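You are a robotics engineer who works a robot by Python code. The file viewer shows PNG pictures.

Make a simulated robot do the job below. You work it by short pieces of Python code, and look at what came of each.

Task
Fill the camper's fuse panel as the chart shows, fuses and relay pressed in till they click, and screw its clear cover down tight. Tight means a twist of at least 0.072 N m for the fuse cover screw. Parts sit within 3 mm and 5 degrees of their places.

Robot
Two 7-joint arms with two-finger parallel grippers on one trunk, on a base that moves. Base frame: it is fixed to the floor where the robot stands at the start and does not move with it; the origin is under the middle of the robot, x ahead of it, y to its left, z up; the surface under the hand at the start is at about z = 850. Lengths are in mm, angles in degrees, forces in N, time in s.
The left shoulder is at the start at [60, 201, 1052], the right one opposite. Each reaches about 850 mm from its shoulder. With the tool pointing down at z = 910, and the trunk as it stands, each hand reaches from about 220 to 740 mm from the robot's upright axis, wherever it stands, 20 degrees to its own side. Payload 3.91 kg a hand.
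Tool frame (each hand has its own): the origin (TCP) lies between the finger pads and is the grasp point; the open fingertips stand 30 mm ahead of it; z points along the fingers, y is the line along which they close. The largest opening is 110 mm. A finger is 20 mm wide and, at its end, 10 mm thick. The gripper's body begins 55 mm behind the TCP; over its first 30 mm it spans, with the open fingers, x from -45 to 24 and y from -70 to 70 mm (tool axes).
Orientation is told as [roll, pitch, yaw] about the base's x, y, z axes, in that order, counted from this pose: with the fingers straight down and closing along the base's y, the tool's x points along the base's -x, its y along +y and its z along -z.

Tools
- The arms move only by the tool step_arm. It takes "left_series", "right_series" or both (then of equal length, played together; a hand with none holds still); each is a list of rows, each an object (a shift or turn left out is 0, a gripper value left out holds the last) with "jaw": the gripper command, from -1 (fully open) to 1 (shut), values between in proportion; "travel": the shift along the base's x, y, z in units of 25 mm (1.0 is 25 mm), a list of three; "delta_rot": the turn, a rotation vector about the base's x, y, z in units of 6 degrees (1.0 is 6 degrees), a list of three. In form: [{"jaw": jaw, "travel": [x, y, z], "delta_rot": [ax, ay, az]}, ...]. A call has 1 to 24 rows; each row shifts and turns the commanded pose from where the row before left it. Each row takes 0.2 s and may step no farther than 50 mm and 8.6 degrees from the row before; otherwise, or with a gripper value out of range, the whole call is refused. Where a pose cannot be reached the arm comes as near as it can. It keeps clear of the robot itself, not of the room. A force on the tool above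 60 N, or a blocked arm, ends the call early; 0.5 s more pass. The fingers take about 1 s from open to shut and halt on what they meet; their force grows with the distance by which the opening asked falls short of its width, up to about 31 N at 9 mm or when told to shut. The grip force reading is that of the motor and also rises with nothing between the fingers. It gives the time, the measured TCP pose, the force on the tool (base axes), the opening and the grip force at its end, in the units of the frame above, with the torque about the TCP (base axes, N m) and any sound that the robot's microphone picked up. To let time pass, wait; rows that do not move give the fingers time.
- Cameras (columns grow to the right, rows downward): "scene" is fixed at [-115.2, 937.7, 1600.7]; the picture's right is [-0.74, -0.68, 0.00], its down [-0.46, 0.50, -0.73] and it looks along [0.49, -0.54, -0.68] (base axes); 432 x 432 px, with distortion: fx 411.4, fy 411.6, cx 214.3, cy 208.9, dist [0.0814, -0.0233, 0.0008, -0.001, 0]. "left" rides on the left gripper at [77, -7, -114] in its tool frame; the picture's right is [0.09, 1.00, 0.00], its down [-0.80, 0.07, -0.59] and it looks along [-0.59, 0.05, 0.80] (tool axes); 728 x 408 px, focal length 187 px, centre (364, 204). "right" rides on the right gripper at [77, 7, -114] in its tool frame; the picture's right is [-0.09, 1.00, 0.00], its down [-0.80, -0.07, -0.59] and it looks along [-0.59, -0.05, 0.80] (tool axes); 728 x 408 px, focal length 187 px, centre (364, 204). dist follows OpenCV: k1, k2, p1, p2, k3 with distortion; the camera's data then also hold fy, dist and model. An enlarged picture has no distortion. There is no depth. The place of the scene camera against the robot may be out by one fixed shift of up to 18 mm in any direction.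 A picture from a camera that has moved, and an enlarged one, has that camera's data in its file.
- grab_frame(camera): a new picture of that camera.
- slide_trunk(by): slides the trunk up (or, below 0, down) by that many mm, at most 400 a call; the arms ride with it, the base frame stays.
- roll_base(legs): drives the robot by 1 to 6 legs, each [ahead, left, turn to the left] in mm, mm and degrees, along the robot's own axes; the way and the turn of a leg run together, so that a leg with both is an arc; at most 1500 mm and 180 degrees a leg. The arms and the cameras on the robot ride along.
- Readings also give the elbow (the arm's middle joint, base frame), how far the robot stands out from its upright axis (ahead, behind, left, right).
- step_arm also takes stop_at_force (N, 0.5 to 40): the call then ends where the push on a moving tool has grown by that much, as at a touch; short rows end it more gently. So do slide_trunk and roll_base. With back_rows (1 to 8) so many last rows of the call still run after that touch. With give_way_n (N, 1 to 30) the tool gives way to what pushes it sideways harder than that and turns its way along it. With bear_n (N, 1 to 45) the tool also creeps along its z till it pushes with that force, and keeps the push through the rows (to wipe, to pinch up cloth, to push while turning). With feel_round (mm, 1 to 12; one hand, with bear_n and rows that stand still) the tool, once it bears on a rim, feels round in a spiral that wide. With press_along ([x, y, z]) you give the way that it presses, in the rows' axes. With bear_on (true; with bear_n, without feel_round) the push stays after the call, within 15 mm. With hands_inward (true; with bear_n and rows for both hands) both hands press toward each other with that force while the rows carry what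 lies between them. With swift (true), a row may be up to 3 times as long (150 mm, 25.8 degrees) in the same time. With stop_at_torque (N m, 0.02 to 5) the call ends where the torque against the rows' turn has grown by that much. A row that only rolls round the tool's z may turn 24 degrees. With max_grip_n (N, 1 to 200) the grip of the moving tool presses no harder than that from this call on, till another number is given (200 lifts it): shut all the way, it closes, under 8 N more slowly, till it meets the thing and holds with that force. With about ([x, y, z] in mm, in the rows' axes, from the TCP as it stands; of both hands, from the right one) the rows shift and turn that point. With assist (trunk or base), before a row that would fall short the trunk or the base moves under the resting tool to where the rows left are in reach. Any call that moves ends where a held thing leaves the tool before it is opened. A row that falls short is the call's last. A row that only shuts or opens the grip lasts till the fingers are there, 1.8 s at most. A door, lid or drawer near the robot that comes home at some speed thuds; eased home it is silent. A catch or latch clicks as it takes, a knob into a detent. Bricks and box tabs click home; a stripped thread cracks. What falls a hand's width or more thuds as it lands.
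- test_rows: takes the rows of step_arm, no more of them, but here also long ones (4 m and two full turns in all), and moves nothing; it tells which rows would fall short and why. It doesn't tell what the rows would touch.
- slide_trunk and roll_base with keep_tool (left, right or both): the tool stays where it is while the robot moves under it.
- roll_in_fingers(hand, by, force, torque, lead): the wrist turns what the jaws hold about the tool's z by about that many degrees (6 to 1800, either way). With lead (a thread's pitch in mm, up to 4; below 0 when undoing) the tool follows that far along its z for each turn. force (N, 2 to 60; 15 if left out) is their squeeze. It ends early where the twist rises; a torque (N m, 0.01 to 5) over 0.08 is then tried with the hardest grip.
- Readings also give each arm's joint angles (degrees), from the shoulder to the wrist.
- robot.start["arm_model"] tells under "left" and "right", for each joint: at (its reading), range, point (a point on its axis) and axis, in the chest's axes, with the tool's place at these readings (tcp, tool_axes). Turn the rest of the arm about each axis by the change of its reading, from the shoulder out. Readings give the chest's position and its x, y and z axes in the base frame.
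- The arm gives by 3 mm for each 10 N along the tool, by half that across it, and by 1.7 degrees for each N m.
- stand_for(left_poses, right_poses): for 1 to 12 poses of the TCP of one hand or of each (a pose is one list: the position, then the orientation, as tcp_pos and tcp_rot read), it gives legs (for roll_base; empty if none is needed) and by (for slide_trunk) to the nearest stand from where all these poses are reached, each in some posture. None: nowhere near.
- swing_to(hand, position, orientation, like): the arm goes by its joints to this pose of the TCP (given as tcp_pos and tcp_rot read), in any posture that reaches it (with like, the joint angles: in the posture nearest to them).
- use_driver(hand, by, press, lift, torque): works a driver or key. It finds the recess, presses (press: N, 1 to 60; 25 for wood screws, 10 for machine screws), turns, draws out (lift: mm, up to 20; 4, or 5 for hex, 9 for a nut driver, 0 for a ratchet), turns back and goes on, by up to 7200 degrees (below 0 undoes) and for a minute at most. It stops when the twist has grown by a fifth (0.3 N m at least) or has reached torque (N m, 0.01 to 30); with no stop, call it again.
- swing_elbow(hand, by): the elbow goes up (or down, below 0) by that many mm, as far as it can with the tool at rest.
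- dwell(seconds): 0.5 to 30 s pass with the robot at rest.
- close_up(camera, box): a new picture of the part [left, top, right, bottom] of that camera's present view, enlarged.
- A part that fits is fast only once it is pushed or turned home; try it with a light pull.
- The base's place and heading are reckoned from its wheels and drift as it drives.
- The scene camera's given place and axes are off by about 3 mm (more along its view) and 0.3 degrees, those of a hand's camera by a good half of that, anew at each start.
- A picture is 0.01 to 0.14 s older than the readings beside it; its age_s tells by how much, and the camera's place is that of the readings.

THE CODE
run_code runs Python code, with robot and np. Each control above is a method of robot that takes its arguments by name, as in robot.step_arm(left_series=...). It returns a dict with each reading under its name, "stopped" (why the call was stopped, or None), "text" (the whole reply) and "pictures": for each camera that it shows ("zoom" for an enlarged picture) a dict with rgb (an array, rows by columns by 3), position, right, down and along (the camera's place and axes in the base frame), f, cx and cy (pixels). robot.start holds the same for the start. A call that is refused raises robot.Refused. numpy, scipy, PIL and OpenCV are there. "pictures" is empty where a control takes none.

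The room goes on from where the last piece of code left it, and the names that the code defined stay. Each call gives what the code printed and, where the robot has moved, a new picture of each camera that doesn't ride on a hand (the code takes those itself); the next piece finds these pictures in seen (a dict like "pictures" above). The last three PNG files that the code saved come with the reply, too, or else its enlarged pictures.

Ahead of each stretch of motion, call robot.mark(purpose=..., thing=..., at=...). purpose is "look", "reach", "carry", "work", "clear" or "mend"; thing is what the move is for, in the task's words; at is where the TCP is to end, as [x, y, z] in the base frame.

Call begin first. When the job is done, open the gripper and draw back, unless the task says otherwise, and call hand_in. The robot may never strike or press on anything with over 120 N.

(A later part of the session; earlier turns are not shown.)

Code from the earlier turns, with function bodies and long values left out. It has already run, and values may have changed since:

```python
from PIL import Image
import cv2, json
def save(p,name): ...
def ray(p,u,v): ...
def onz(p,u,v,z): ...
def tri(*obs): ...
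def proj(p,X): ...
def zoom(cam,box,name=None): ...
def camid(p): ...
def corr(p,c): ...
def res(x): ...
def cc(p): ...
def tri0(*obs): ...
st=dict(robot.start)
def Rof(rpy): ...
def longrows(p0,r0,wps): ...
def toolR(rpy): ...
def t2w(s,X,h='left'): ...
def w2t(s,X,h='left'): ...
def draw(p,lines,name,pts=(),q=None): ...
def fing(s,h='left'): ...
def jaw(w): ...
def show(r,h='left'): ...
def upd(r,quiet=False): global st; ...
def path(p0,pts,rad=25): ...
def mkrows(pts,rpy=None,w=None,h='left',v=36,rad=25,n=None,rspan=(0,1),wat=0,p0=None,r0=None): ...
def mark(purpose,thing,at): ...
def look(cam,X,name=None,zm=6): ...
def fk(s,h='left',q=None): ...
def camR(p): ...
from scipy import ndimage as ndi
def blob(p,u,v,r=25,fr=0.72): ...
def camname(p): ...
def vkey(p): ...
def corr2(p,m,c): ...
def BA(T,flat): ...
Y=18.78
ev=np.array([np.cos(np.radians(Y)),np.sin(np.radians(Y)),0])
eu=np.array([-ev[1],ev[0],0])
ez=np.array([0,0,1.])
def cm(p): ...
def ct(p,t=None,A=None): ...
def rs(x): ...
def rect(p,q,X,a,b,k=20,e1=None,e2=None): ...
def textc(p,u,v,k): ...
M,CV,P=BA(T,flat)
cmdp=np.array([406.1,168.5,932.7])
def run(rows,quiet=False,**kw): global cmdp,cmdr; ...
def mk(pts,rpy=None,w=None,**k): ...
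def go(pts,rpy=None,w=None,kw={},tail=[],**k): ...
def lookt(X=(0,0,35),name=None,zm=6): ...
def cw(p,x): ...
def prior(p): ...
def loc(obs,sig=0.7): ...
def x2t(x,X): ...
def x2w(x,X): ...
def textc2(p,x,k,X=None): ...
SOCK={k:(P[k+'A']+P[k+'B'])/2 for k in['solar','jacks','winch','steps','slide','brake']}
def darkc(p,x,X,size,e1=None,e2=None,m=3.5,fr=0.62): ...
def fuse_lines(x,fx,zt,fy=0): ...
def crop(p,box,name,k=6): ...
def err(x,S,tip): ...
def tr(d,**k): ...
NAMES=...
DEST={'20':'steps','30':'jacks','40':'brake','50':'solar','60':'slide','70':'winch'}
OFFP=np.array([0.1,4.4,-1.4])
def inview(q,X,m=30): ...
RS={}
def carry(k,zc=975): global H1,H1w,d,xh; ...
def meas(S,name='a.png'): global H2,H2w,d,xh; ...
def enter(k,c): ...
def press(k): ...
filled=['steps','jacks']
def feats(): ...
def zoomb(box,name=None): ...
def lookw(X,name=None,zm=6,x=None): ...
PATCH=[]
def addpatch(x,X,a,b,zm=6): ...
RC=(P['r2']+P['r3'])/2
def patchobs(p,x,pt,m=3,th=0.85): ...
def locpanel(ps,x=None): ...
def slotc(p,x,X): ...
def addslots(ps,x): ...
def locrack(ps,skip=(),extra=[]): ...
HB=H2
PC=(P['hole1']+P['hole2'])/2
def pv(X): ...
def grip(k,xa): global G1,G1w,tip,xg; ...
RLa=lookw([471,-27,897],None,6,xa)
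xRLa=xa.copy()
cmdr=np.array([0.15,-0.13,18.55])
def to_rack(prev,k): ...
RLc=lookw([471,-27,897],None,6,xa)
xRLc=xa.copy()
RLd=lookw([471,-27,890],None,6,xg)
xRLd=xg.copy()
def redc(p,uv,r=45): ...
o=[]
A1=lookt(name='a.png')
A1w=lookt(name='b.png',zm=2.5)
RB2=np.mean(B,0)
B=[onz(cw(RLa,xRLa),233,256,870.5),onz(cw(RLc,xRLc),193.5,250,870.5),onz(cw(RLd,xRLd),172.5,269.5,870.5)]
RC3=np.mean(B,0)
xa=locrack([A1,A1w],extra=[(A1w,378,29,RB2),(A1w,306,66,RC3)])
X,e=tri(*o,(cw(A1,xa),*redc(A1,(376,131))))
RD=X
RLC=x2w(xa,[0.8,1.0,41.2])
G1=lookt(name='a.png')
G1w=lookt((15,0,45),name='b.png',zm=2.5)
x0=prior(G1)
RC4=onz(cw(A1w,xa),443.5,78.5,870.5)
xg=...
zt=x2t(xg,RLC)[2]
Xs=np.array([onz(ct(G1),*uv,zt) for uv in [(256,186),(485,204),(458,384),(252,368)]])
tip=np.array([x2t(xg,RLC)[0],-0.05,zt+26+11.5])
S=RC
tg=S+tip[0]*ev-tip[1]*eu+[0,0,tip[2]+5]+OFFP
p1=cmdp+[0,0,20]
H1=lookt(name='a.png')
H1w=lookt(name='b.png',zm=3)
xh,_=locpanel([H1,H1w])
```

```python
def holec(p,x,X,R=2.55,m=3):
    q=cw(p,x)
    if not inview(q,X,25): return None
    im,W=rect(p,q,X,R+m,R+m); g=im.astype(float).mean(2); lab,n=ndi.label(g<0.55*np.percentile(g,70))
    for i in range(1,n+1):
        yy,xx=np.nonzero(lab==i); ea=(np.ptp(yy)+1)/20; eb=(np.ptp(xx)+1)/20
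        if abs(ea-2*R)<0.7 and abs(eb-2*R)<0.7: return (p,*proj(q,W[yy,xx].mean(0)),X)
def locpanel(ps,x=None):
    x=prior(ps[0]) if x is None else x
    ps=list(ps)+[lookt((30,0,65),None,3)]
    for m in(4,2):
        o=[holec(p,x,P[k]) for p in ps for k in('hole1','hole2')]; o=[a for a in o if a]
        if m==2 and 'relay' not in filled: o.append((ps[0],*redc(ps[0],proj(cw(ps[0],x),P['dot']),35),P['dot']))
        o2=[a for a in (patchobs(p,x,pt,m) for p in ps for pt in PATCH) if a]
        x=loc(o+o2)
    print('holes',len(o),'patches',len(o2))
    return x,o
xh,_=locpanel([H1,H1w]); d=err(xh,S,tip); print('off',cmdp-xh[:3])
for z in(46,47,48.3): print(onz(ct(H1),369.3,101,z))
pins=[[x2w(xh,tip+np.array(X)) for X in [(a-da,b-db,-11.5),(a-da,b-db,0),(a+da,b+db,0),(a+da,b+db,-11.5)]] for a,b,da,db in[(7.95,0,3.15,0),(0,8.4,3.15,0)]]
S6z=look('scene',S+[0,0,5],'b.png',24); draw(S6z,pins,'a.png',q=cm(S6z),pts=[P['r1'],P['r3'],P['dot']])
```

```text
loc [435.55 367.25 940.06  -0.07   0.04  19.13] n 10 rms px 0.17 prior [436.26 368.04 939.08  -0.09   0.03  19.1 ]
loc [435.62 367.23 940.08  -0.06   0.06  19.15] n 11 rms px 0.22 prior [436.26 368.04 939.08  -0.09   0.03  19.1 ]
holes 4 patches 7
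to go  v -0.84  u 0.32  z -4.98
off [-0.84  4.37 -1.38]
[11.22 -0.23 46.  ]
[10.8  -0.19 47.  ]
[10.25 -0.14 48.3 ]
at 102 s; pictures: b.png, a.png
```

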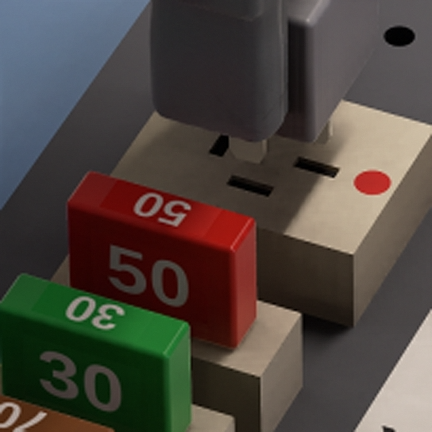

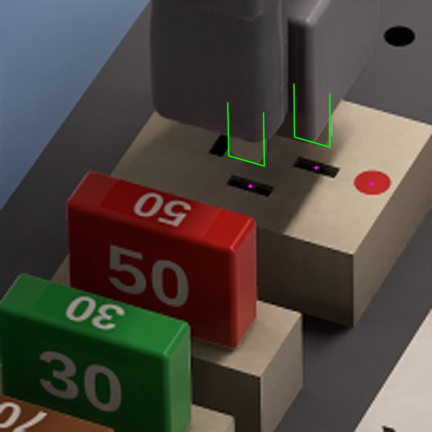

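```python
tip[0]+=0.25; tip[1]=-0.15
mark('work','press relay into RELAY socket',[*cmdp[:2],922])
run([dict(tr(0.1*eu+[0,0,-1.6]),delta_rot=[0,0,-0.3/6]),tr([0,0,-2.5]),tr([0,0,-2.5]),tr([0,0,-2.5])],stop_at_force=7)
meas(S)
```

```text
t 103.1 pos [434.0, 368.9, 931.8] rot [0.0, 0.1, 18.5] F [-1.2, 0.5, 2.5] M [0.05, 0.01, -0.02] w 26.9 g 30.8 stop None
   > left joints allow a turn about the tool's z of: [200.0, -230.0]
loc [434.93 367.33 931.93   0.03   0.18  18.66] n 11 rms px 0.21 prior [436.28 368.09 930.86   0.     0.17  18.6 ]
loc [434.97 367.33 931.96   0.04   0.2   18.66] n 12 rms px 0.22 prior [436.28 368.09 930.86   0.     0.17  18.6 ]
holes 4 patches 8
to go  v 0.10  u 0.03  z 3.14
off [-0.22  4.36 -2.36]
at 103 s; pictures: scene, a.png
```

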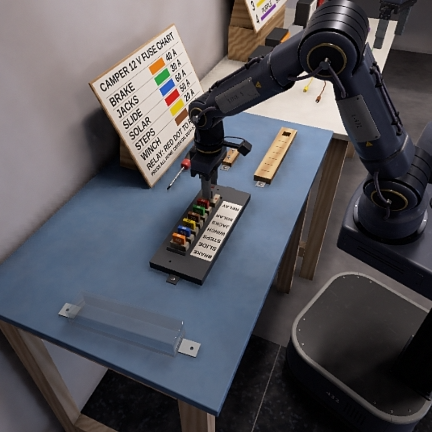

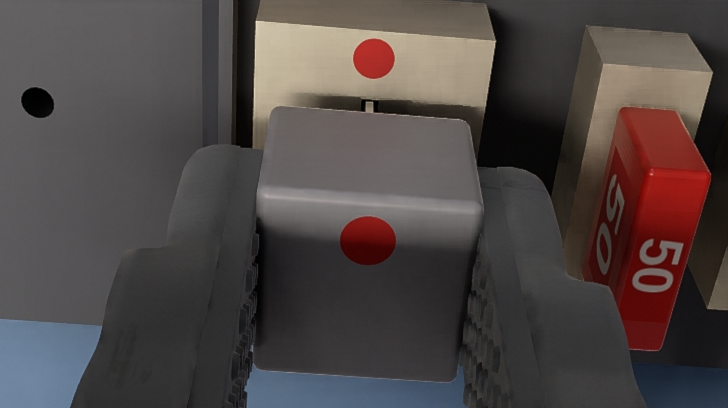

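```python
run([tr([0,0,-2.7])]*6,stop_at_force=32)
meas(S); look('scene',S+[0,0,10],'b.png',10);
```

```text
t 104.5 pos [433.7, 368.7, 922.2] rot [0.0, -0.1, 18.6] F [-3.6, 3.1, 20.4] M [0.07, 0.05, 0.0] w 26.9 g 30.7 stop None
   > left joints allow a turn about the tool's z of: [200.0, -230.0]
   > heard: snap
loc [434.71 367.14 923.4    0.09  -0.08  18.67] n 9 rms px 0.2 prior [433.58 367.56 922.56   0.07  -0.08  18.62]
loc [434.79 367.2  923.34   0.09  -0.05  18.7 ] n 11 rms px 0.23 prior [433.58 367.56 922.56   0.07  -0.08  18.62]
holes 4 patches 7
to go  v 0.10  u 0.06  z 11.76
off [-0.04  4.49 -9.94]
at 105 s; pictures: scene, a.png, b.png
```

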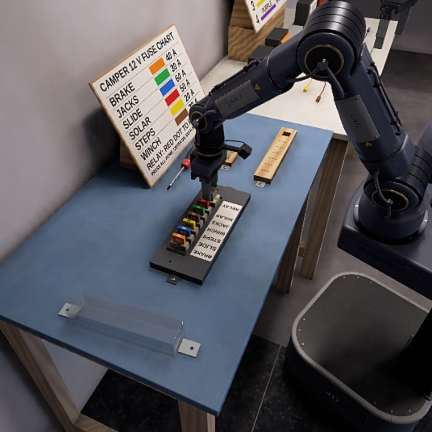

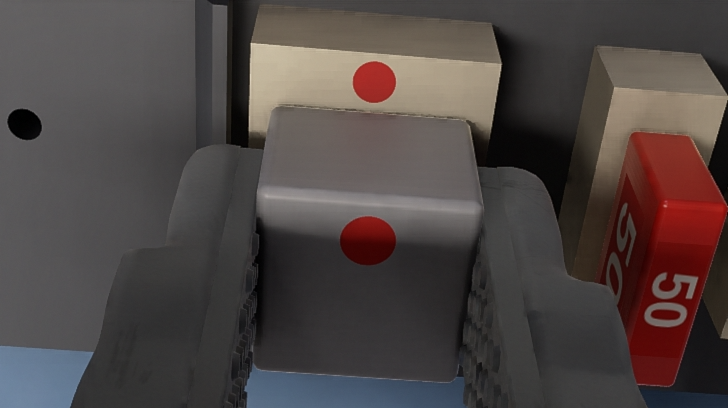

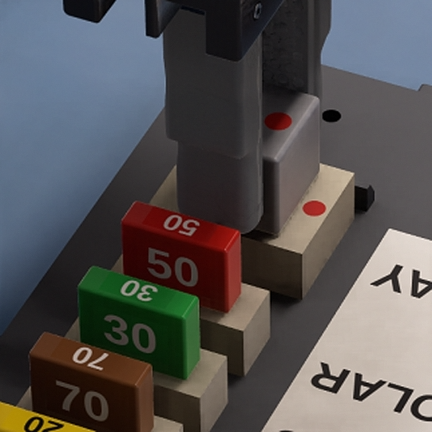

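```python
run([tr([0,0,6]),tr([0,0,4.8])]); meas(S)
def tabhole(p,q,X,R=3.75,m=6,name=None):
    im,W=rect(p,q,X,R+m,R+m); g=cv2.GaussianBlur(im.astype(np.float32).mean(2),(0,0),2)
    lo,hi=np.percentile(g,[9,60]); lab,n=ndi.label(g<lo+0.6*(hi-lo))
    if name: Image.fromarray(im).save(name)
    for i in range(1,n+1):
        mk_=ndi.binary_fill_holes(lab==i); yy,xx=np.nonzero(mk_); ea=(np.ptp(yy)+1)/20; eb=(np.ptp(xx)+1)/20
        if abs(ea-2*R)<1.5 and abs(eb-2*R)<1.5: return W[yy,xx].mean(0),(ea,eb)
hs=[]
for X,nm in(([187.3,685,854.7],'b.png'),([437,795,854.7],'c.png')):
    p=look('scene',X,None,8); a=tabhole(p,cm(p),np.array(X),name=nm); print(a); hs.append(a[0])
dv=hs[1]-hs[0]; YC=np.degrees(np.arctan2(dv[1],dv[0])); print(np.linalg.norm(dv),YC)
ec=dv/np.linalg.norm(dv); GC=(hs[0]+hs[1])/2-42*ec; print(GC)
wps=[([435,371,975],[0,0,Y]),([GC[0],GC[1]+4,975],[0,0,YC]),([GC[0],GC[1]+4,901],[0,0,YC]),([GC[0],GC[1]+4,985],[0,0,YC]),([421,410,985],[0,0,Y+90]),([421,410,920],[0,0,Y+90])]
print(robot.test_rows(left_series=longrows(cmdp,cmdr,wps))['text'])
```

```text
t 105.2 pos [433.8, 368.7, 922.2] rot [0.0, 0.0, 18.7] F [-0.5, 3.4, -5.1] M [0.11, -0.08, 0.02] w 26.9 g 31.2 stop None
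   > left joints allow a turn about the tool's z of: [200.0, -230.0]
loc [434.84 367.21 923.42   0.09   0.08  18.73] n 9 rms px 0.19 prior [434.54 367.84 923.39   0.05   0.08  18.74]
loc [434.9  367.23 923.36   0.11   0.11  18.75] n 11 rms px 0.24 prior [434.54 367.84 923.39   0.05   0.08  18.74]
holes 4 patches 7
to go  v 0.13  u 0.05  z 11.74
off [-0.15  4.46  0.84]
(array([188.32, 682.92, 854.7 ]), (np.float64(7.15), np.float64(7.2)))
(array([436.79, 793.19, 854.7 ]), (np.float64(7.35), np.float64(7.25)))
271.83561086914784 23.930664178969472
[274.16 721.02 854.7 ]
every row is in reach
at 105 s; pictures: scene, a.png, b.png, c.png
```

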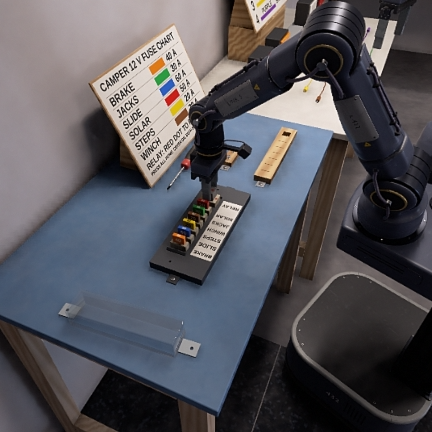

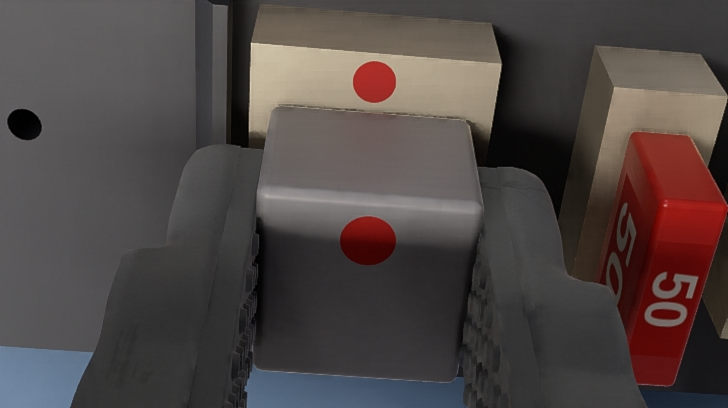

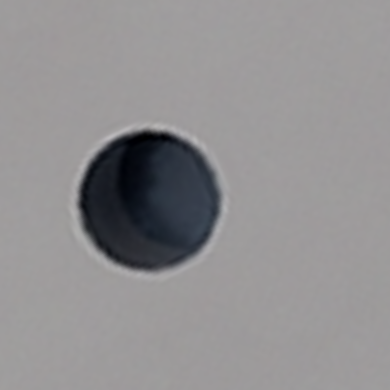

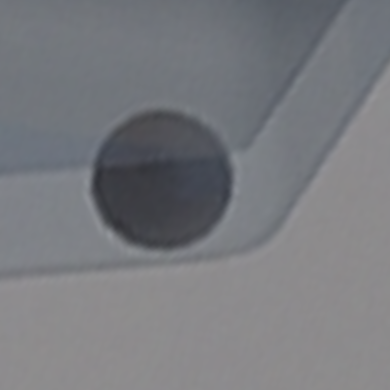

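```python
filled.append('relay'); cmdr=np.array([0.03,0.1,18.7])
mark('clear','relay',cmdp+[0,0,35]); run([{'jaw':jaw(35)}])
tg=GC+[0.3,4.4,0]; tg[2]=938
mark('reach','clear cover',[tg[0],tg[1],901])
rows=mk([[cmdp[0],cmdp[1],978],[tg[0],tg[1],972],tg],[0,0,YC],w=76,wat=0.1,rad=24,v=38,p0=cmdp+[0,0,24])
run([tr([0,0,9]),tr([0,0,15])]+rows)
A1=lookt((20,0,50),name='a.png',zm=2); print(prior(A1),cmdp,st['left_joint angles'])
SP=look('scene',PC+[0,0,20],'b.png',4.3)
look('scene',GC+[20,10,30],'c.png',3);
```

```text
t 106.3 pos [434.2, 367.9, 922.1] rot [0.3, 0.1, 18.8] F [-0.9, 0.0, -0.2] M [0.01, 0.01, 0.03] w 35.1 g 0.1 stop None
   > left_mean force: [0.12, 0.24, -0.67]
   > right_mean force: [-0.2, -0.23, -0.02]
   > left joints allow a turn about the tool's z of: [200.0, -230.0]
t 110.0 pos [273.8, 722.3, 935.9] rot [-0.2, -0.2, 23.9] F [-0.1, -1.1, 0.6] M [0.0, 0.02, 0.02] w 75.7 g 0.0 stop None
   > left joints allow a turn about the tool's z of: [140.0, -240.0]
[275.85 720.32 936.95  -0.19  -0.13  23.98] [274.46 725.42 938.  ] [57.3, 35.2, -15.1, 58.0, 1.7, 68.9, -44.7]
at 110 s; pictures: scene, a.png, b.png, c.png
```

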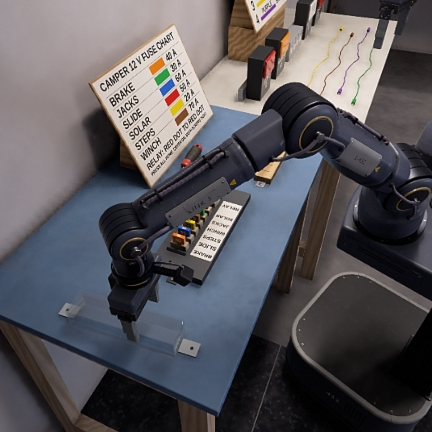

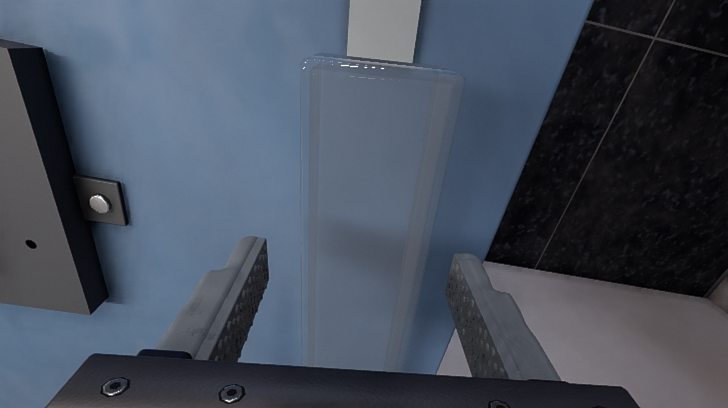

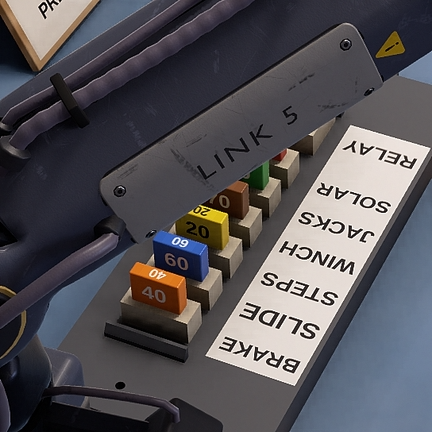

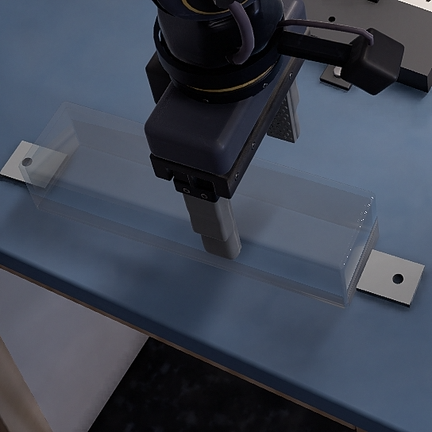

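```python
A2=lookt((90,0,82),name='a.png',zm=5); A3=lookw(P['hole2'],zm=6)
x0=prior(A1); a=tabhole(A2,cw(A2,x0),hs[0],m=4); print(a)
ob=[(A2,*proj(cw(A2,x0),a[0]),hs[0]),holec(A3,x0,P['hole2']),(A1,99,205,P['bolt2'])]
xa=loc([o_ for o_ in ob if o_])
print(x2t(xa,hs[0]),x2t(xa,hs[1]),cmdp-xa[:3])
zt=xa[2]-899
print(np.array([onz(ct(A1),*uv,zt) for uv in [(301,62),(465,76),(302,340),(409,360)]]))
```

```text
(array([189.02, 683.89, 854.7 ]), (np.float64(7.05), np.float64(7.0)))
loc [275.08 719.58 936.83  -0.2   -0.12  24.1 ] n 3 rms px 0.5 prior [275.85 720.32 936.95  -0.19  -0.13  23.98]
[94.34  2.25 81.93] [-177.5     1.43   82.5 ] [-0.61  5.84  1.17]
[[ 69.78 -25.38  37.83]
 [ 70.64  29.3   37.83]
 [-49.67 -25.91  37.83]
 [-58.73  31.55  37.83]]
at 110 s; pictures: a.png
```

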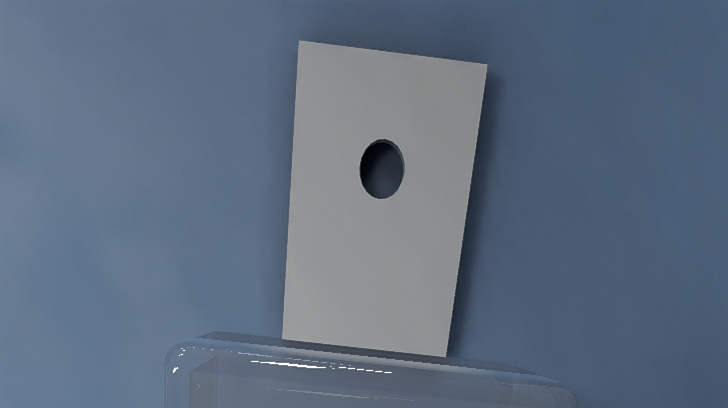

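```python
cmdr=np.array([-0.15,-0.12,24.03])
go([np.r_[cmdp[:2]+[-0.3,0.7],901.5]],[0,0,YC],v=14,tail=[{'jaw':1.0}])
G1=lookt((85,0,47),name='a.png',zm=5); G3=lookw(P['hole2'],zm=6); G1w=lookt((20,0,50),name='b.png',zm=2)
hs2=[]
for X in hs:
    p=look('scene',X,None,8); a=tabhole(p,cm(p),np.array(X)); print(a); hs2.append(a[0])
x0=prior(G1); a=tabhole(G1,cw(G1,x0),hs2[0],m=4); print(a); uvh=proj(cw(G1,x0),a[0])
xg=loc([o_ for o_ in [(G1,*uvh,hs2[0]),holec(G3,x0,P['hole2'])] if o_])
CH=[x2t(xg,X) for X in hs2]; print(CH,cmdp-xg[:3],uvh)
```

```text
t 112.5 pos [274.2, 723.7, 902.1] rot [-0.2, -0.1, 23.5] F [-0.3, -0.4, 0.0] M [0.07, -0.16, -0.05] w 55.8 g 31.3 stop None
   > left joints allow a turn about the tool's z of: [140.0, -240.0]
(array([188.6 , 681.65, 854.7 ]), (np.float64(7.1), np.float64(7.15)))
(array([436.95, 792.27, 854.7 ]), (np.float64(7.3), np.float64(7.2)))
(array([189.06, 683.02, 854.7 ]), (np.float64(7.05), np.float64(7.0)))
loc [274.89 720.23 902.7   -0.2   -0.05  23.61] n 2 rms px 0.11 prior [275.37 721.41 902.31  -0.19  -0.07  23.51]
[array([94.57, -0.61, 47.91]), array([-177.3 ,    1.26,   48.16])] [-0.73  5.89 -1.2 ] [368.01 106.43]
at 113 s; pictures: scene, a.png, b.png
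```

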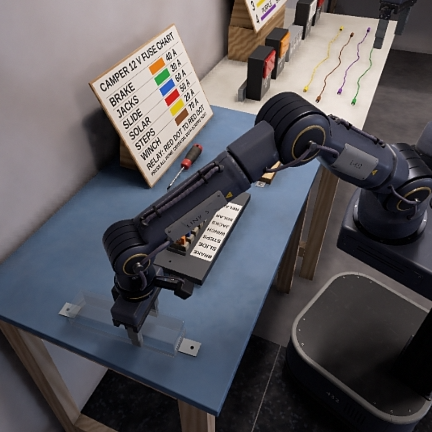

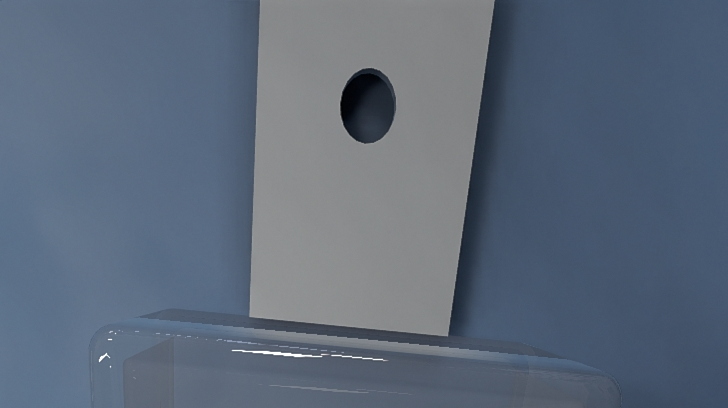

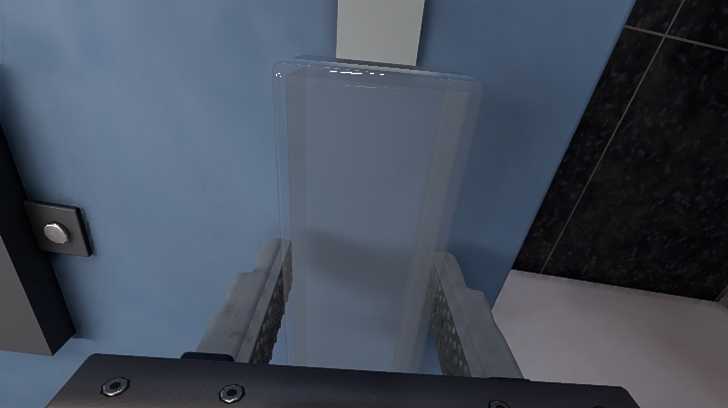

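```python
cmdr=np.array([-0.15,-0.05,23.7])
tg=P['hole1']+94.4*eu+[-0.5,4.5,0]; tg[2]=976
mark('carry','clear cover onto the panel',[tg[0],tg[1],921])
go([[cmdp[0],cmdp[1],1003],[tg[0],tg[1],1003],tg],[0,0,108.6],rad=35,v=27,rspan=(0.12,0.88))
def covermeas(names=('a.png','b.png','c.png')):
    global xh,K1,K2
    K1=lookt((85,0,47),name=names[0],zm=5); x0=prior(K1)
    ps=[lookw(PATCH[i][0],zm=5,x=x0) for i in(0,2,4)]; x=x0
    for m in(5,2):
        o=[a for a in (patchobs(p,x,pt,m) for p in ps for pt in PATCH) if a]
        if o: x=loc(o)
    xh=x; q=cw(K1,x); a=tabhole(K1,q,x2w(x,CH[0]),m=3); print('near tab px',proj(q,a[0]) if a else None,a and a[1])
    Xn=a[0] if a else x2w(x,CH[0]); Xf=x2w(x,CH[1])
    K2=look('scene',Xf,names[1],8); a=tabhole(K2,cm(K2),Xf)
    B=np.array([ev,eu,ez]).T
    print('near',(Xn-P['hole1'])@B,'far pred',(Xf-P['hole2'])@B,'far seen',a and (a[0]-P['hole2'])@B,a and a[1],'off',cmdp-x[:3])
    zoomb([182,0,546,204],names[2])
covermeas()
```

```text
t 116.8 pos [420.3, 406.2, 979.4] rot [0.4, 0.2, 108.5] F [-1.1, 0.2, -2.2] M [-0.06, -0.04, 0.02] w 55.8 g 31.0 stop None
   > left joints allow a turn about the tool's z of: [280.0, -140.0]
loc [421.74 405.39 980.06   0.42   0.28 108.54] n 6 rms px 0.07 prior [422.   408.26 979.61   0.41   0.28 108.52]
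loc [421.74 405.38 980.08   0.42   0.29 108.53] n 6 rms px 0.08 prior [422.   408.26 979.61   0.41   0.28 108.52]
near tab px [368.32 106.12] (np.float64(7.1), np.float64(7.1))
near [-0.28 -1.51 61.94] far pred [-0.84 -1.42 60.35] far seen [-1.05 -1.3  60.35] (np.float64(7.1), np.float64(7.3)) off [-0.77  5.55 -4.08]
at 117 s; pictures: scene, a.png, b.png, c.png
```

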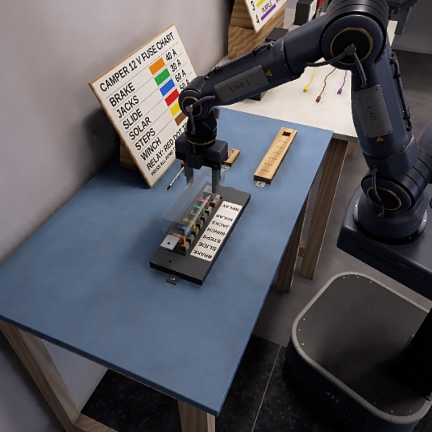

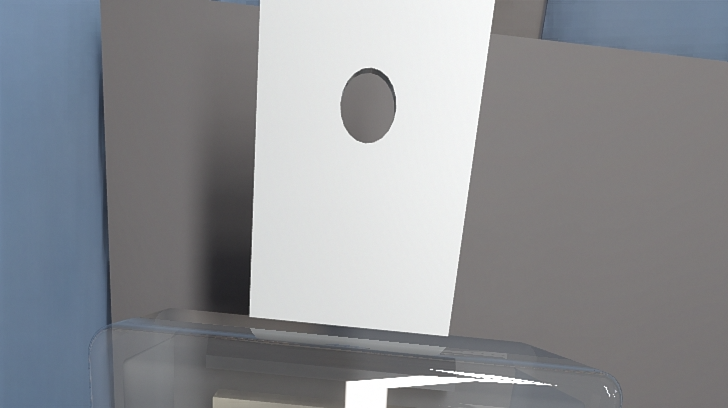

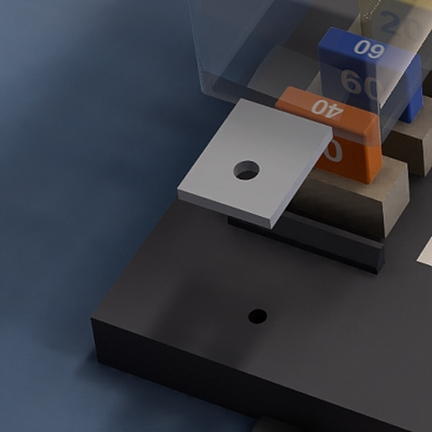

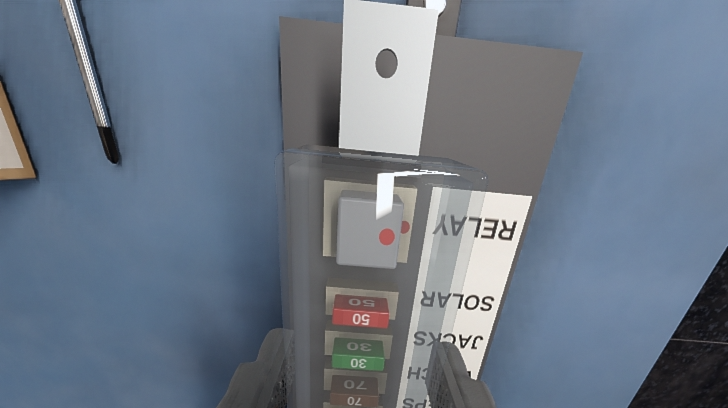

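```python
cmdr=np.array([0.35,0.26,108.53])
go([np.r_[(cmdp+0.25*ev+0.2*eu)[:2],939]],[0,0,108.42],v=12)
covermeas()
```

```text
t 118.2 pos [419.2, 408.2, 939.0] rot [-0.1, -0.5, 108.6] F [0.3, -0.5, -1.0] M [-0.04, -0.03, 0.01] w 55.8 g 31.3 stop None
   > left joints allow a turn about the tool's z of: [280.0, -140.0]
loc [420.44 405.76 940.69  -0.11  -0.44 108.55] n 2 rms px 0.2 prior [419.6  409.98 940.02  -0.12  -0.45 108.55]
loc [420.5  405.72 940.87  -0.11  -0.44 108.55] n 2 rms px 0.22 prior [419.6  409.98 940.02  -0.12  -0.45 108.55]
near tab px [368.32 106.24] (np.float64(7.0), np.float64(7.0))
near [-0.86 -0.16 21.54] far pred [-1.5  -0.09 23.38] far seen [-1.5   0.   23.38] (np.float64(7.05), np.float64(7.2)) off [ 0.64  5.47 -1.87]
at 118 s; pictures: scene, a.png, b.png, c.png
```

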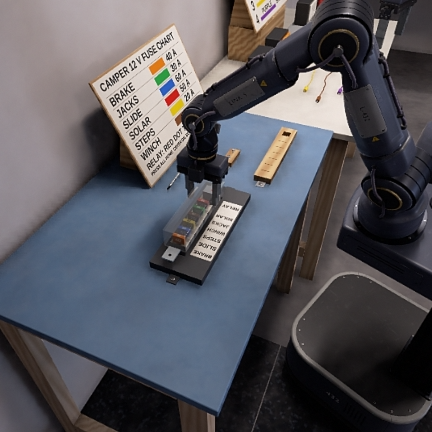

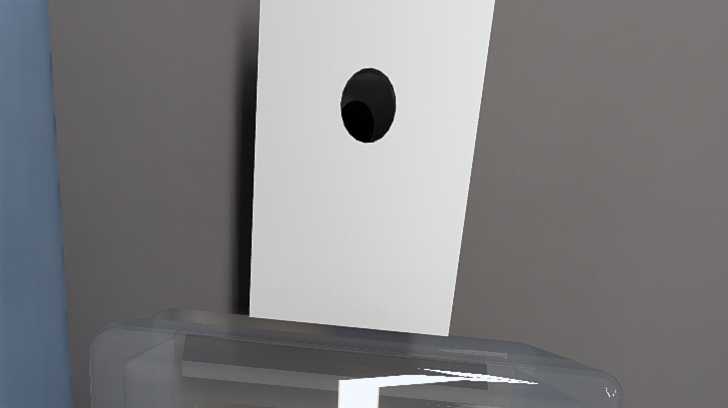

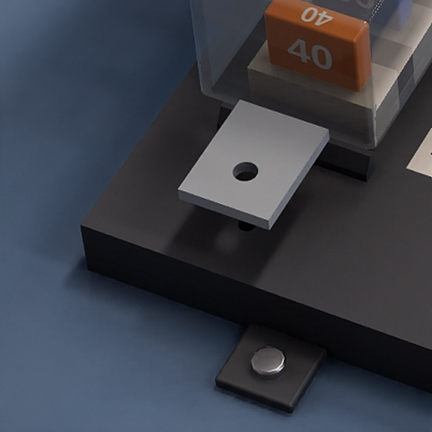

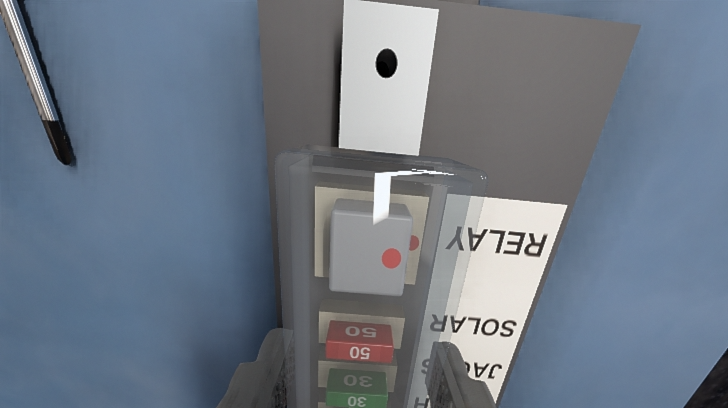

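```python
rv=(-0.2*ev-0.1*ez)
run([dict(tr(0.9*ev+0.2*eu+[0,0,-3]),delta_rot=list(rv/6))]+[tr([0,0,-3.5])]*4+[tr([0,0,-2.5])],stop_at_force=6)
covermeas()
```

```text
t 119.7 pos [421.5, 409.0, 921.9] rot [-0.2, -0.1, 108.5] F [0.1, 0.1, -1.0] M [0.08, 0.04, -0.04] w 55.9 g 30.6 stop None
   > left joints allow a turn about the tool's z of: [290.0, -140.0]
loc [421.76 406.87 922.82  -0.27  -0.06 108.53] n 1 rms px 0.05 prior [421.96 410.1  923.01  -0.27  -0.07 108.52]
loc [421.77 406.87 922.82  -0.27  -0.06 108.53] n 1 rms px 0.05 prior [421.96 410.1  923.01  -0.27  -0.07 108.52]
near tab px [368.48 106.2 ] (np.float64(6.95), np.float64(6.95))
near [0.77 0.2  4.12] far pred [0.27 0.28 4.16] far seen [0.17 0.29 4.16] (np.float64(7.1), np.float64(7.2)) off [ 0.17  4.8  -3.32]
at 120 s; pictures: scene, a.png, b.png, c.png
```

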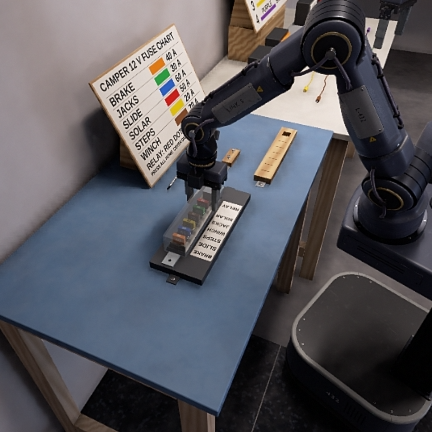

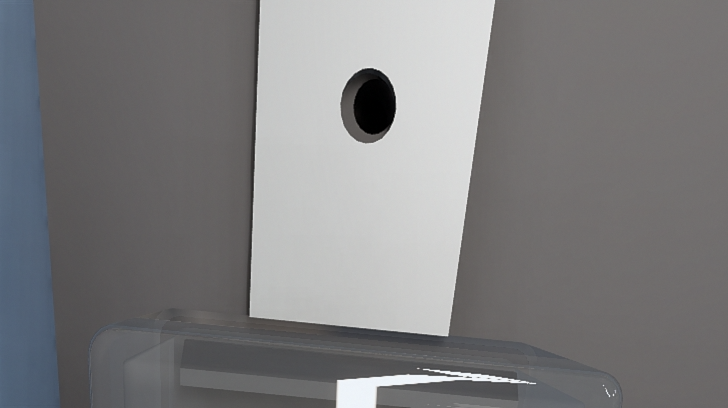

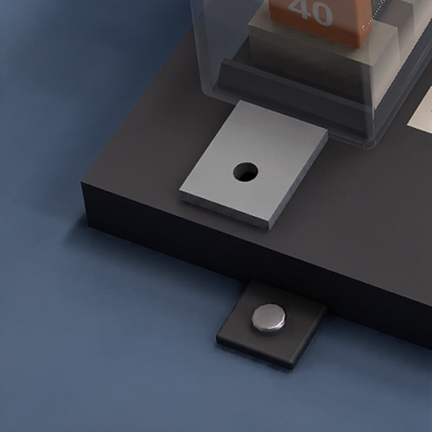

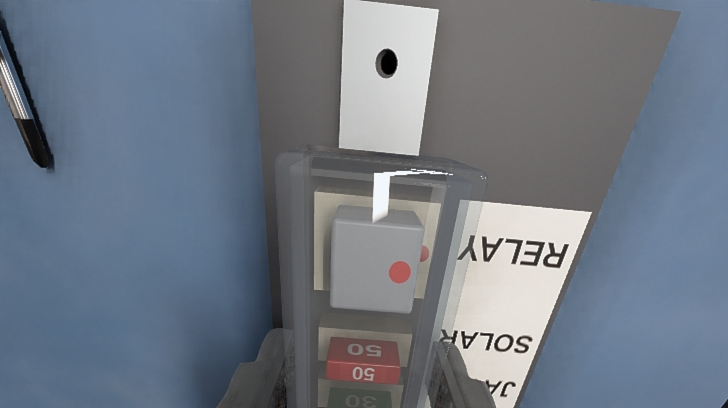

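```python
run([tr(-0.55*ev-0.2*eu+[0,0,-0.3]),tr([0,0,-1.2])],stop_at_force=6)
covermeas()
```

```text
t 120.9 pos [419.0, 408.0, 922.1] rot [-0.1, -0.1, 108.5] F [-0.2, -0.4, 0.1] M [-0.01, -0.01, 0.0] w 55.8 g 30.8 stop stopped in row 2 (left hand): the force on the tool changed by as much as was asked; the commanded pose now lies on the row's line, as far along as the tool got
   > left joints allow a turn about the tool's z of: [280.0, -140.0]
   > stopped in row 2 (left hand): the force on the tool changed by as much as was asked; the commanded pose now lies on the row's line, as far along as the tool got
loc [421.79 406.12 921.96  -0.14  -0.04 108.5 ] n 1 rms px 0.05 prior [422.24 409.16 922.07  -0.14  -0.05 108.5 ]
loc [421.78 406.12 921.97  -0.14  -0.04 108.5 ] n 1 rms px 0.05 prior [422.24 409.16 922.07  -0.14  -0.05 108.5 ]
near tab px [368.43 106.52] (np.float64(7.0), np.float64(7.0))
near [ 0.4  -0.5   3.29] far pred [-0.   -0.44  3.25] far seen [ 0.57 -1.19  3.25] (np.float64(7.1), np.float64(7.15)) off [-2.78  1.88  0.13]
at 121 s; pictures: scene, a.png, b.png, c.png
```

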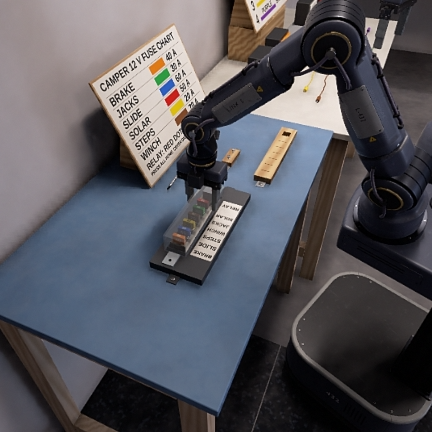

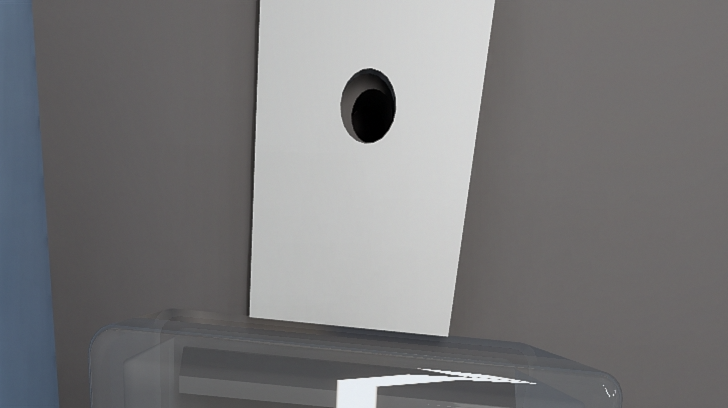

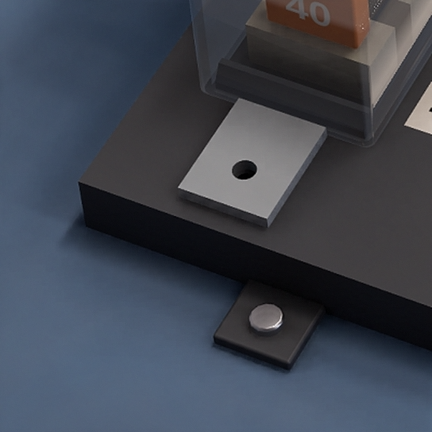

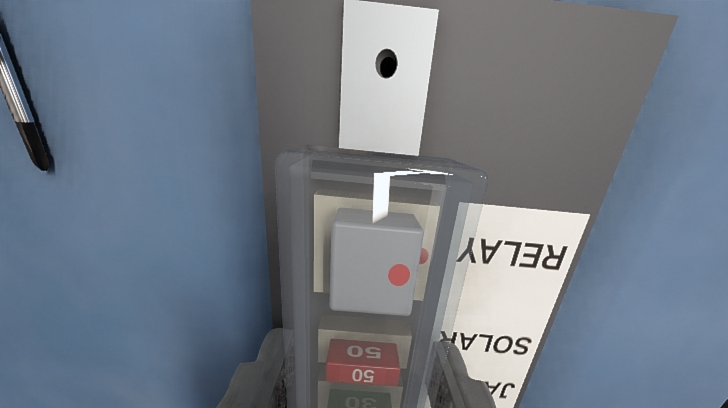

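```python
cmdp=np.array([421.48,411.30,921.3]); cmdr=np.array([-0.14,-0.05,108.5])
def onx(q,u,v,x):
    o,d=ray(q,u,v); return o+d*(x-o[0])/d[0]
for uv in[(334,155),(285,151),(257,172),(246,215),(243,252),(207,257),(197,300),(192,360),(177,400)]: print(uv,onx(ct(HB),*uv,10),onx(ct(HB),*uv,8))
for uv in[(408,162),(478,185),(488,235),(490,268),(529,280),(537,330),(540,375),(551,405)]: print(uv,onx(ct(HB),*uv,10),onx(ct(HB),*uv,8))
print('wall',[onz(ct(K1),*uv,47.9) for uv in[(250,317),(449,336),(368.4,106.5)]])
Sx=look('scene',x2w(xh,[0,35,5]),'a.png',10); draw(Sx,[[x2w(xh,X) for X in[(10,28,30),(10,38,30),(10,38,0),(10,44,0),(10,44,-25),(-10,44,-25),(-10,44,0),(-10,38,0),(-10,38,30),(-10,28,30),(-10,28,-25)]]],'b.png',q=cm(Sx))
Ss2=look('scene',(P['screw1']+P['screw2'])/2,'c.png',18)
```

```text
(334, 155) [10.   -4.94 29.51] [ 8.   -4.91 33.7 ]
(285, 151) [ 10.   -11.61  29.53] [  8.   -11.78  33.72]
(257, 172) [ 10.   -14.85  22.63] [  8.   -15.12  26.61]
(246, 215) [ 10.   -15.25  10.87] [  8.   -15.53  14.51]
(243, 252) [ 10.   -14.82   2.02] [  8.   -15.08   5.39]
(207, 257) [ 10.   -18.78   0.3 ] [  8.   -19.16   3.62]
(197, 300) [ 10.   -18.81  -8.8 ] [  8.   -19.19  -5.75]
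(192, 360) [ 10.   -17.96 -19.8 ] [  8.   -18.31 -17.07]
(177, 400) [ 10.   -18.55 -26.41] [  8.   -18.92 -23.88]
(408, 162) [10.    5.18 29.19] [ 8.    5.51 33.37]
(478, 185) [10.   14.4  23.94] [ 8.   15.   27.97]
(488, 235) [10.   14.6  10.55] [ 8.   15.21 14.17]
(490, 268) [10.   14.16  2.63] [ 8.   14.76  6.02]
(529, 280) [10.   18.57  0.58] [ 8.  19.3  3.9]
(537, 330) [10.   18.25 -9.81] [ 8.   18.97 -6.79]
(540, 375) [ 10.    17.56 -18.13] [  8.    18.26 -15.36]
(551, 405) [ 10.    18.05 -23.09] [  8.    18.77 -20.47]
wall [array([ 71.5 , -14.36,  47.9 ]), array([71.73, 13.7 , 47.9 ]), array([94.56, -0.55, 47.9 ])]
at 121 s; pictures: a.png, b.png, c.png
```

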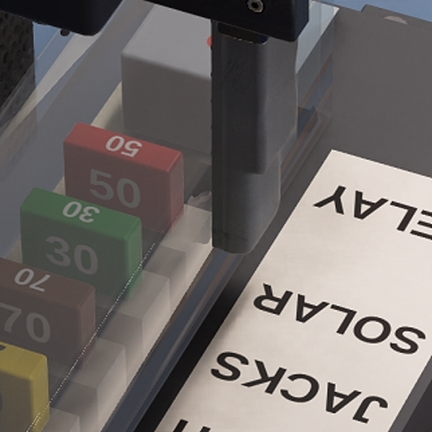

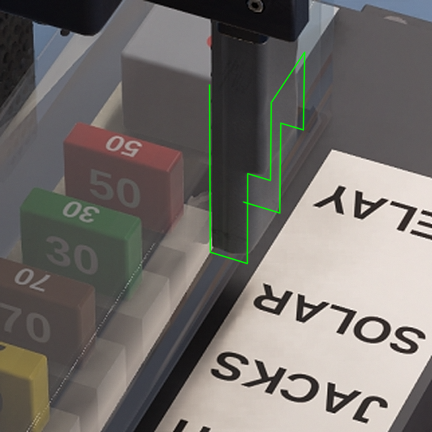

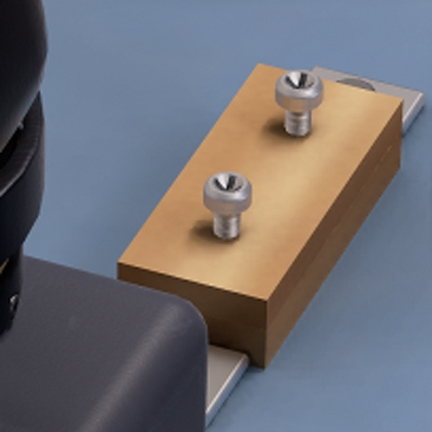

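```python
Y2=Y+90
OFFS=np.array([-0.1,4.8,-1.5])
mark('clear','clear cover',cmdp+[0,0,45]); run([{'jaw':jaw(70)}])
tg=P['screw2']+OFFS; tg[2]=917
mark('reach','fuse cover screw',[tg[0],tg[1],902])
rows=mk([[cmdp[0],cmdp[1],980],[tg[0],tg[1],970],tg],[0,0,Y2],w=18,wat=0.2,rad=24,v=28,p0=cmdp+[0,0,30])
run([tr([0,0,11]),tr([0,0,19])]+rows)
A1=lookt(name='a.png'); A1w=lookt((10,0,45),name='b.png',zm=2.2); print(prior(A1),cmdp,st['left_joint angles'])
look('scene',P['screw2']+[0,0,5],'c.png',12);
```

```text
t 121.5 pos [418.7, 408.0, 922.5] rot [-0.1, -0.1, 108.5] F [0.6, 0.0, -0.5] M [0.0, -0.02, -0.01] w 69.7 g 0.1 stop None
   > left_mean force: [0.07, -0.11, -0.47]
   > right_mean force: [-0.12, 0.34, 0.27]
   > left joints allow a turn about the tool's z of: [280.0, -140.0]
t 124.9 pos [523.4, 190.2, 918.0] rot [0.0, -0.1, 108.5] F [0.2, -0.4, 0.5] M [-0.02, 0.01, 0.02] w 17.8 g 0.1 stop None
   > left joints allow a turn about the tool's z of: [320.0, -100.0]
[525.42 191.14 917.02  -0.04   0.01 108.54] [525.05 192.93 917.  ] [-17.3, 41.8, -19.4, 88.2, -9.2, 52.8, 116.7]
at 125 s; pictures: scene, a.png, b.png, c.png
```

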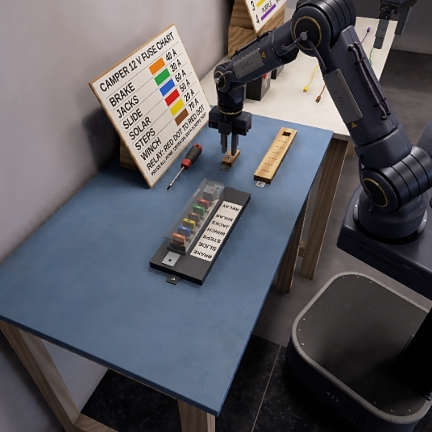

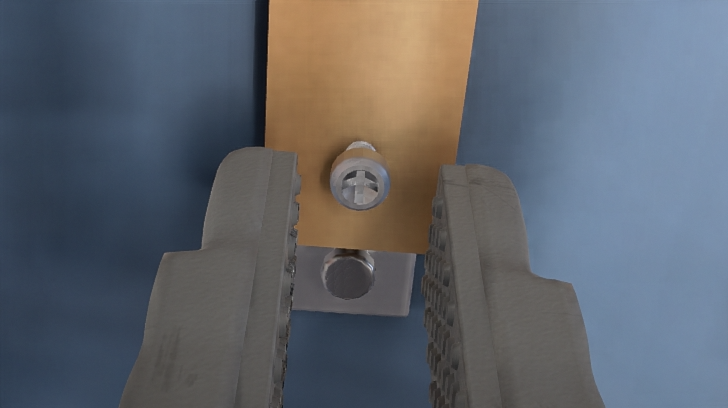

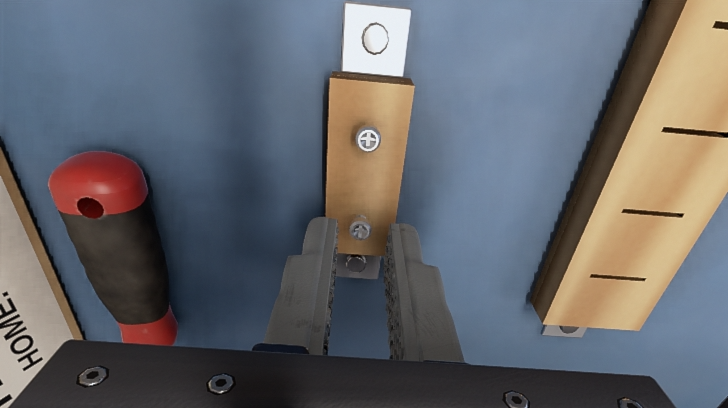

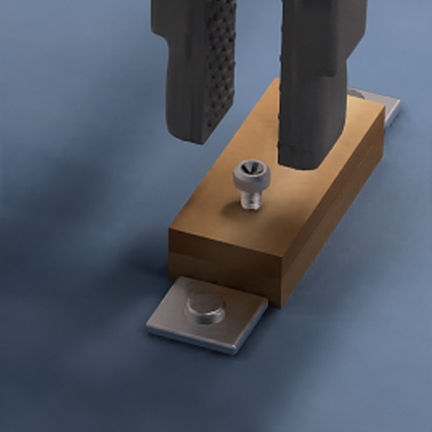

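```python
def locblock():
    x0=prior(lookt()); ps=[lookw(RS[k],zm=5,x=x0) for k in('20','30','40')]
    return locrack(ps)
xa=locblock(); print('off',cmdp-xa[:3])
A2=lookw(P['screw1'],'a.png',12,xa); A3=lookw(P['screw2'],'b.png',12,xa); A4=lookw(P['screw1'],None,6,xa)
crop(Ss2,(190,50,340,250),'c.png',4)
```

```text
loc [524.96 187.86 917.75  -0.02   0.   108.56] n 3 rms px 0.19 prior [525.42 191.14 917.02  -0.04   0.01 108.54]
loc [524.93 187.86 917.73  -0.02   0.   108.56] n 4 rms px 0.18 prior [525.42 191.14 917.02  -0.04   0.01 108.54]
off [ 0.12  5.07 -0.73]
at 125 s; pictures: a.png, b.png, c.png
```

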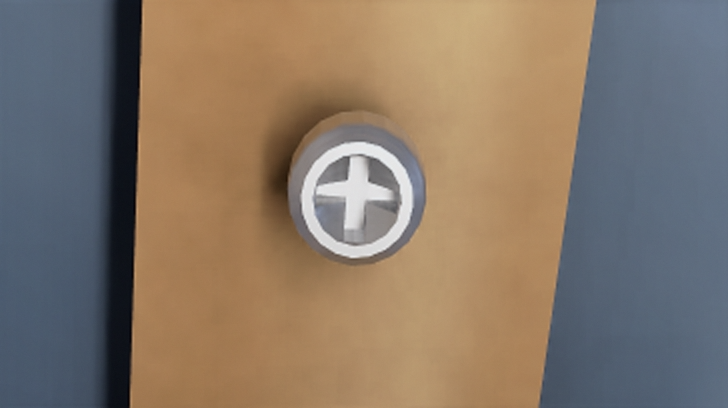

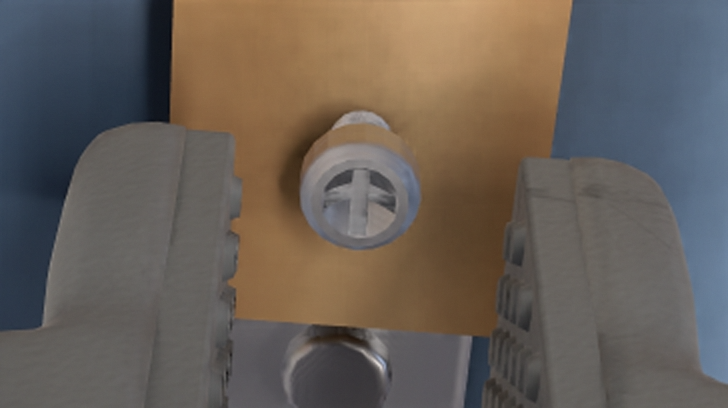

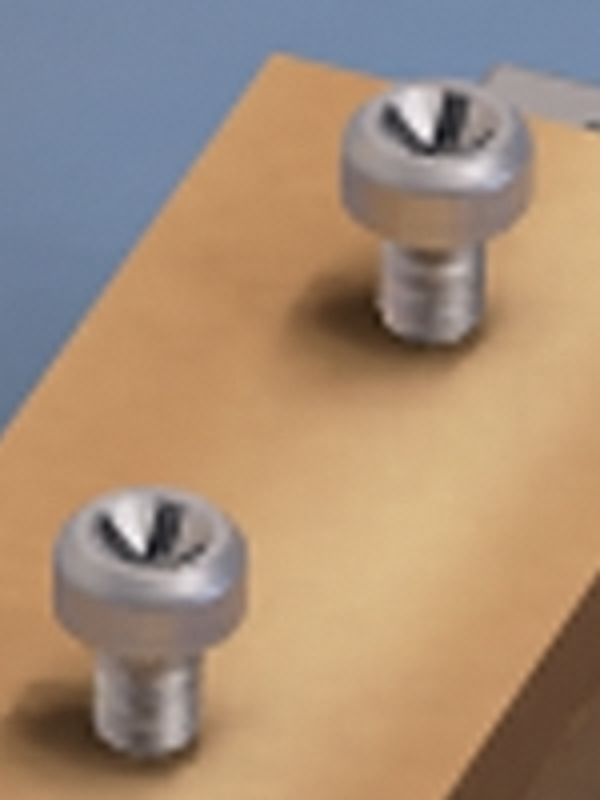

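```python
SC1,e1_=tri((cw(A2,xa),357,199.5),(cm(Ss2),190+440/4,50+121/4)); SC2,e2_=tri((cw(A3,xa),360,202.5),(cm(Ss2),190+152/4,50+531/4))
print(SC1,e1_,SC2,e2_,np.linalg.norm(SC1-SC2),x2t(xa,SC2))
print('head dia',np.linalg.norm(onz(cw(A3,xa),300,190,875)-onz(cw(A3,xa),421,192,875)))
print('block',tri((cw(A1w,xa),329.5,77.5),(cm(Ss2),258.5,63.5)),tri((cw(A1w,xa),415,85),(cm(Ss2),403,101)))
def circ(X,R): return [np.array(X)+R*np.array([np.cos(t),np.sin(t),0]) for t in np.linspace(0,2*np.pi,40)]
def big(p,box,k):
    q=dict(p); im=Image.fromarray(np.asarray(p['rgb']).astype(np.uint8)).crop(box); q['rgb']=np.array(im.resize((im.width*k,im.height*k),Image.BICUBIC))
    q['f']=p['f']*k; q['cx']=(p['cx']-box[0])*k; q['cy']=(p['cy']-box[1])*k; return q
def screwlines(X,h=4.0): return [circ(X,2.9),circ(X-[0,0,h],4.75),circ(np.r_[X[:2],866.6],2.5)]
draw(big(cm(Ss2),(190,50,340,250),4),screwlines(SC1)+screwlines(SC2),'a.png')
draw(big(cw(A3,xa),(260,90,460,270),3),screwlines(SC2),'b.png')
```

```text
[537.   153.89 877.38] [0.15, 0.15] [525.42 187.98 877.42] [0.12, 0.12] 36.00415773354286 [ 0.04 -0.49 40.31]
head dia 9.151658807585225
block (array([556.81, 142.57, 866.12]), [0.17, 0.17]) (array([528.3 , 132.83, 865.78]), [0.03, 0.03])
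at 125 s; pictures: a.png, b.png
```

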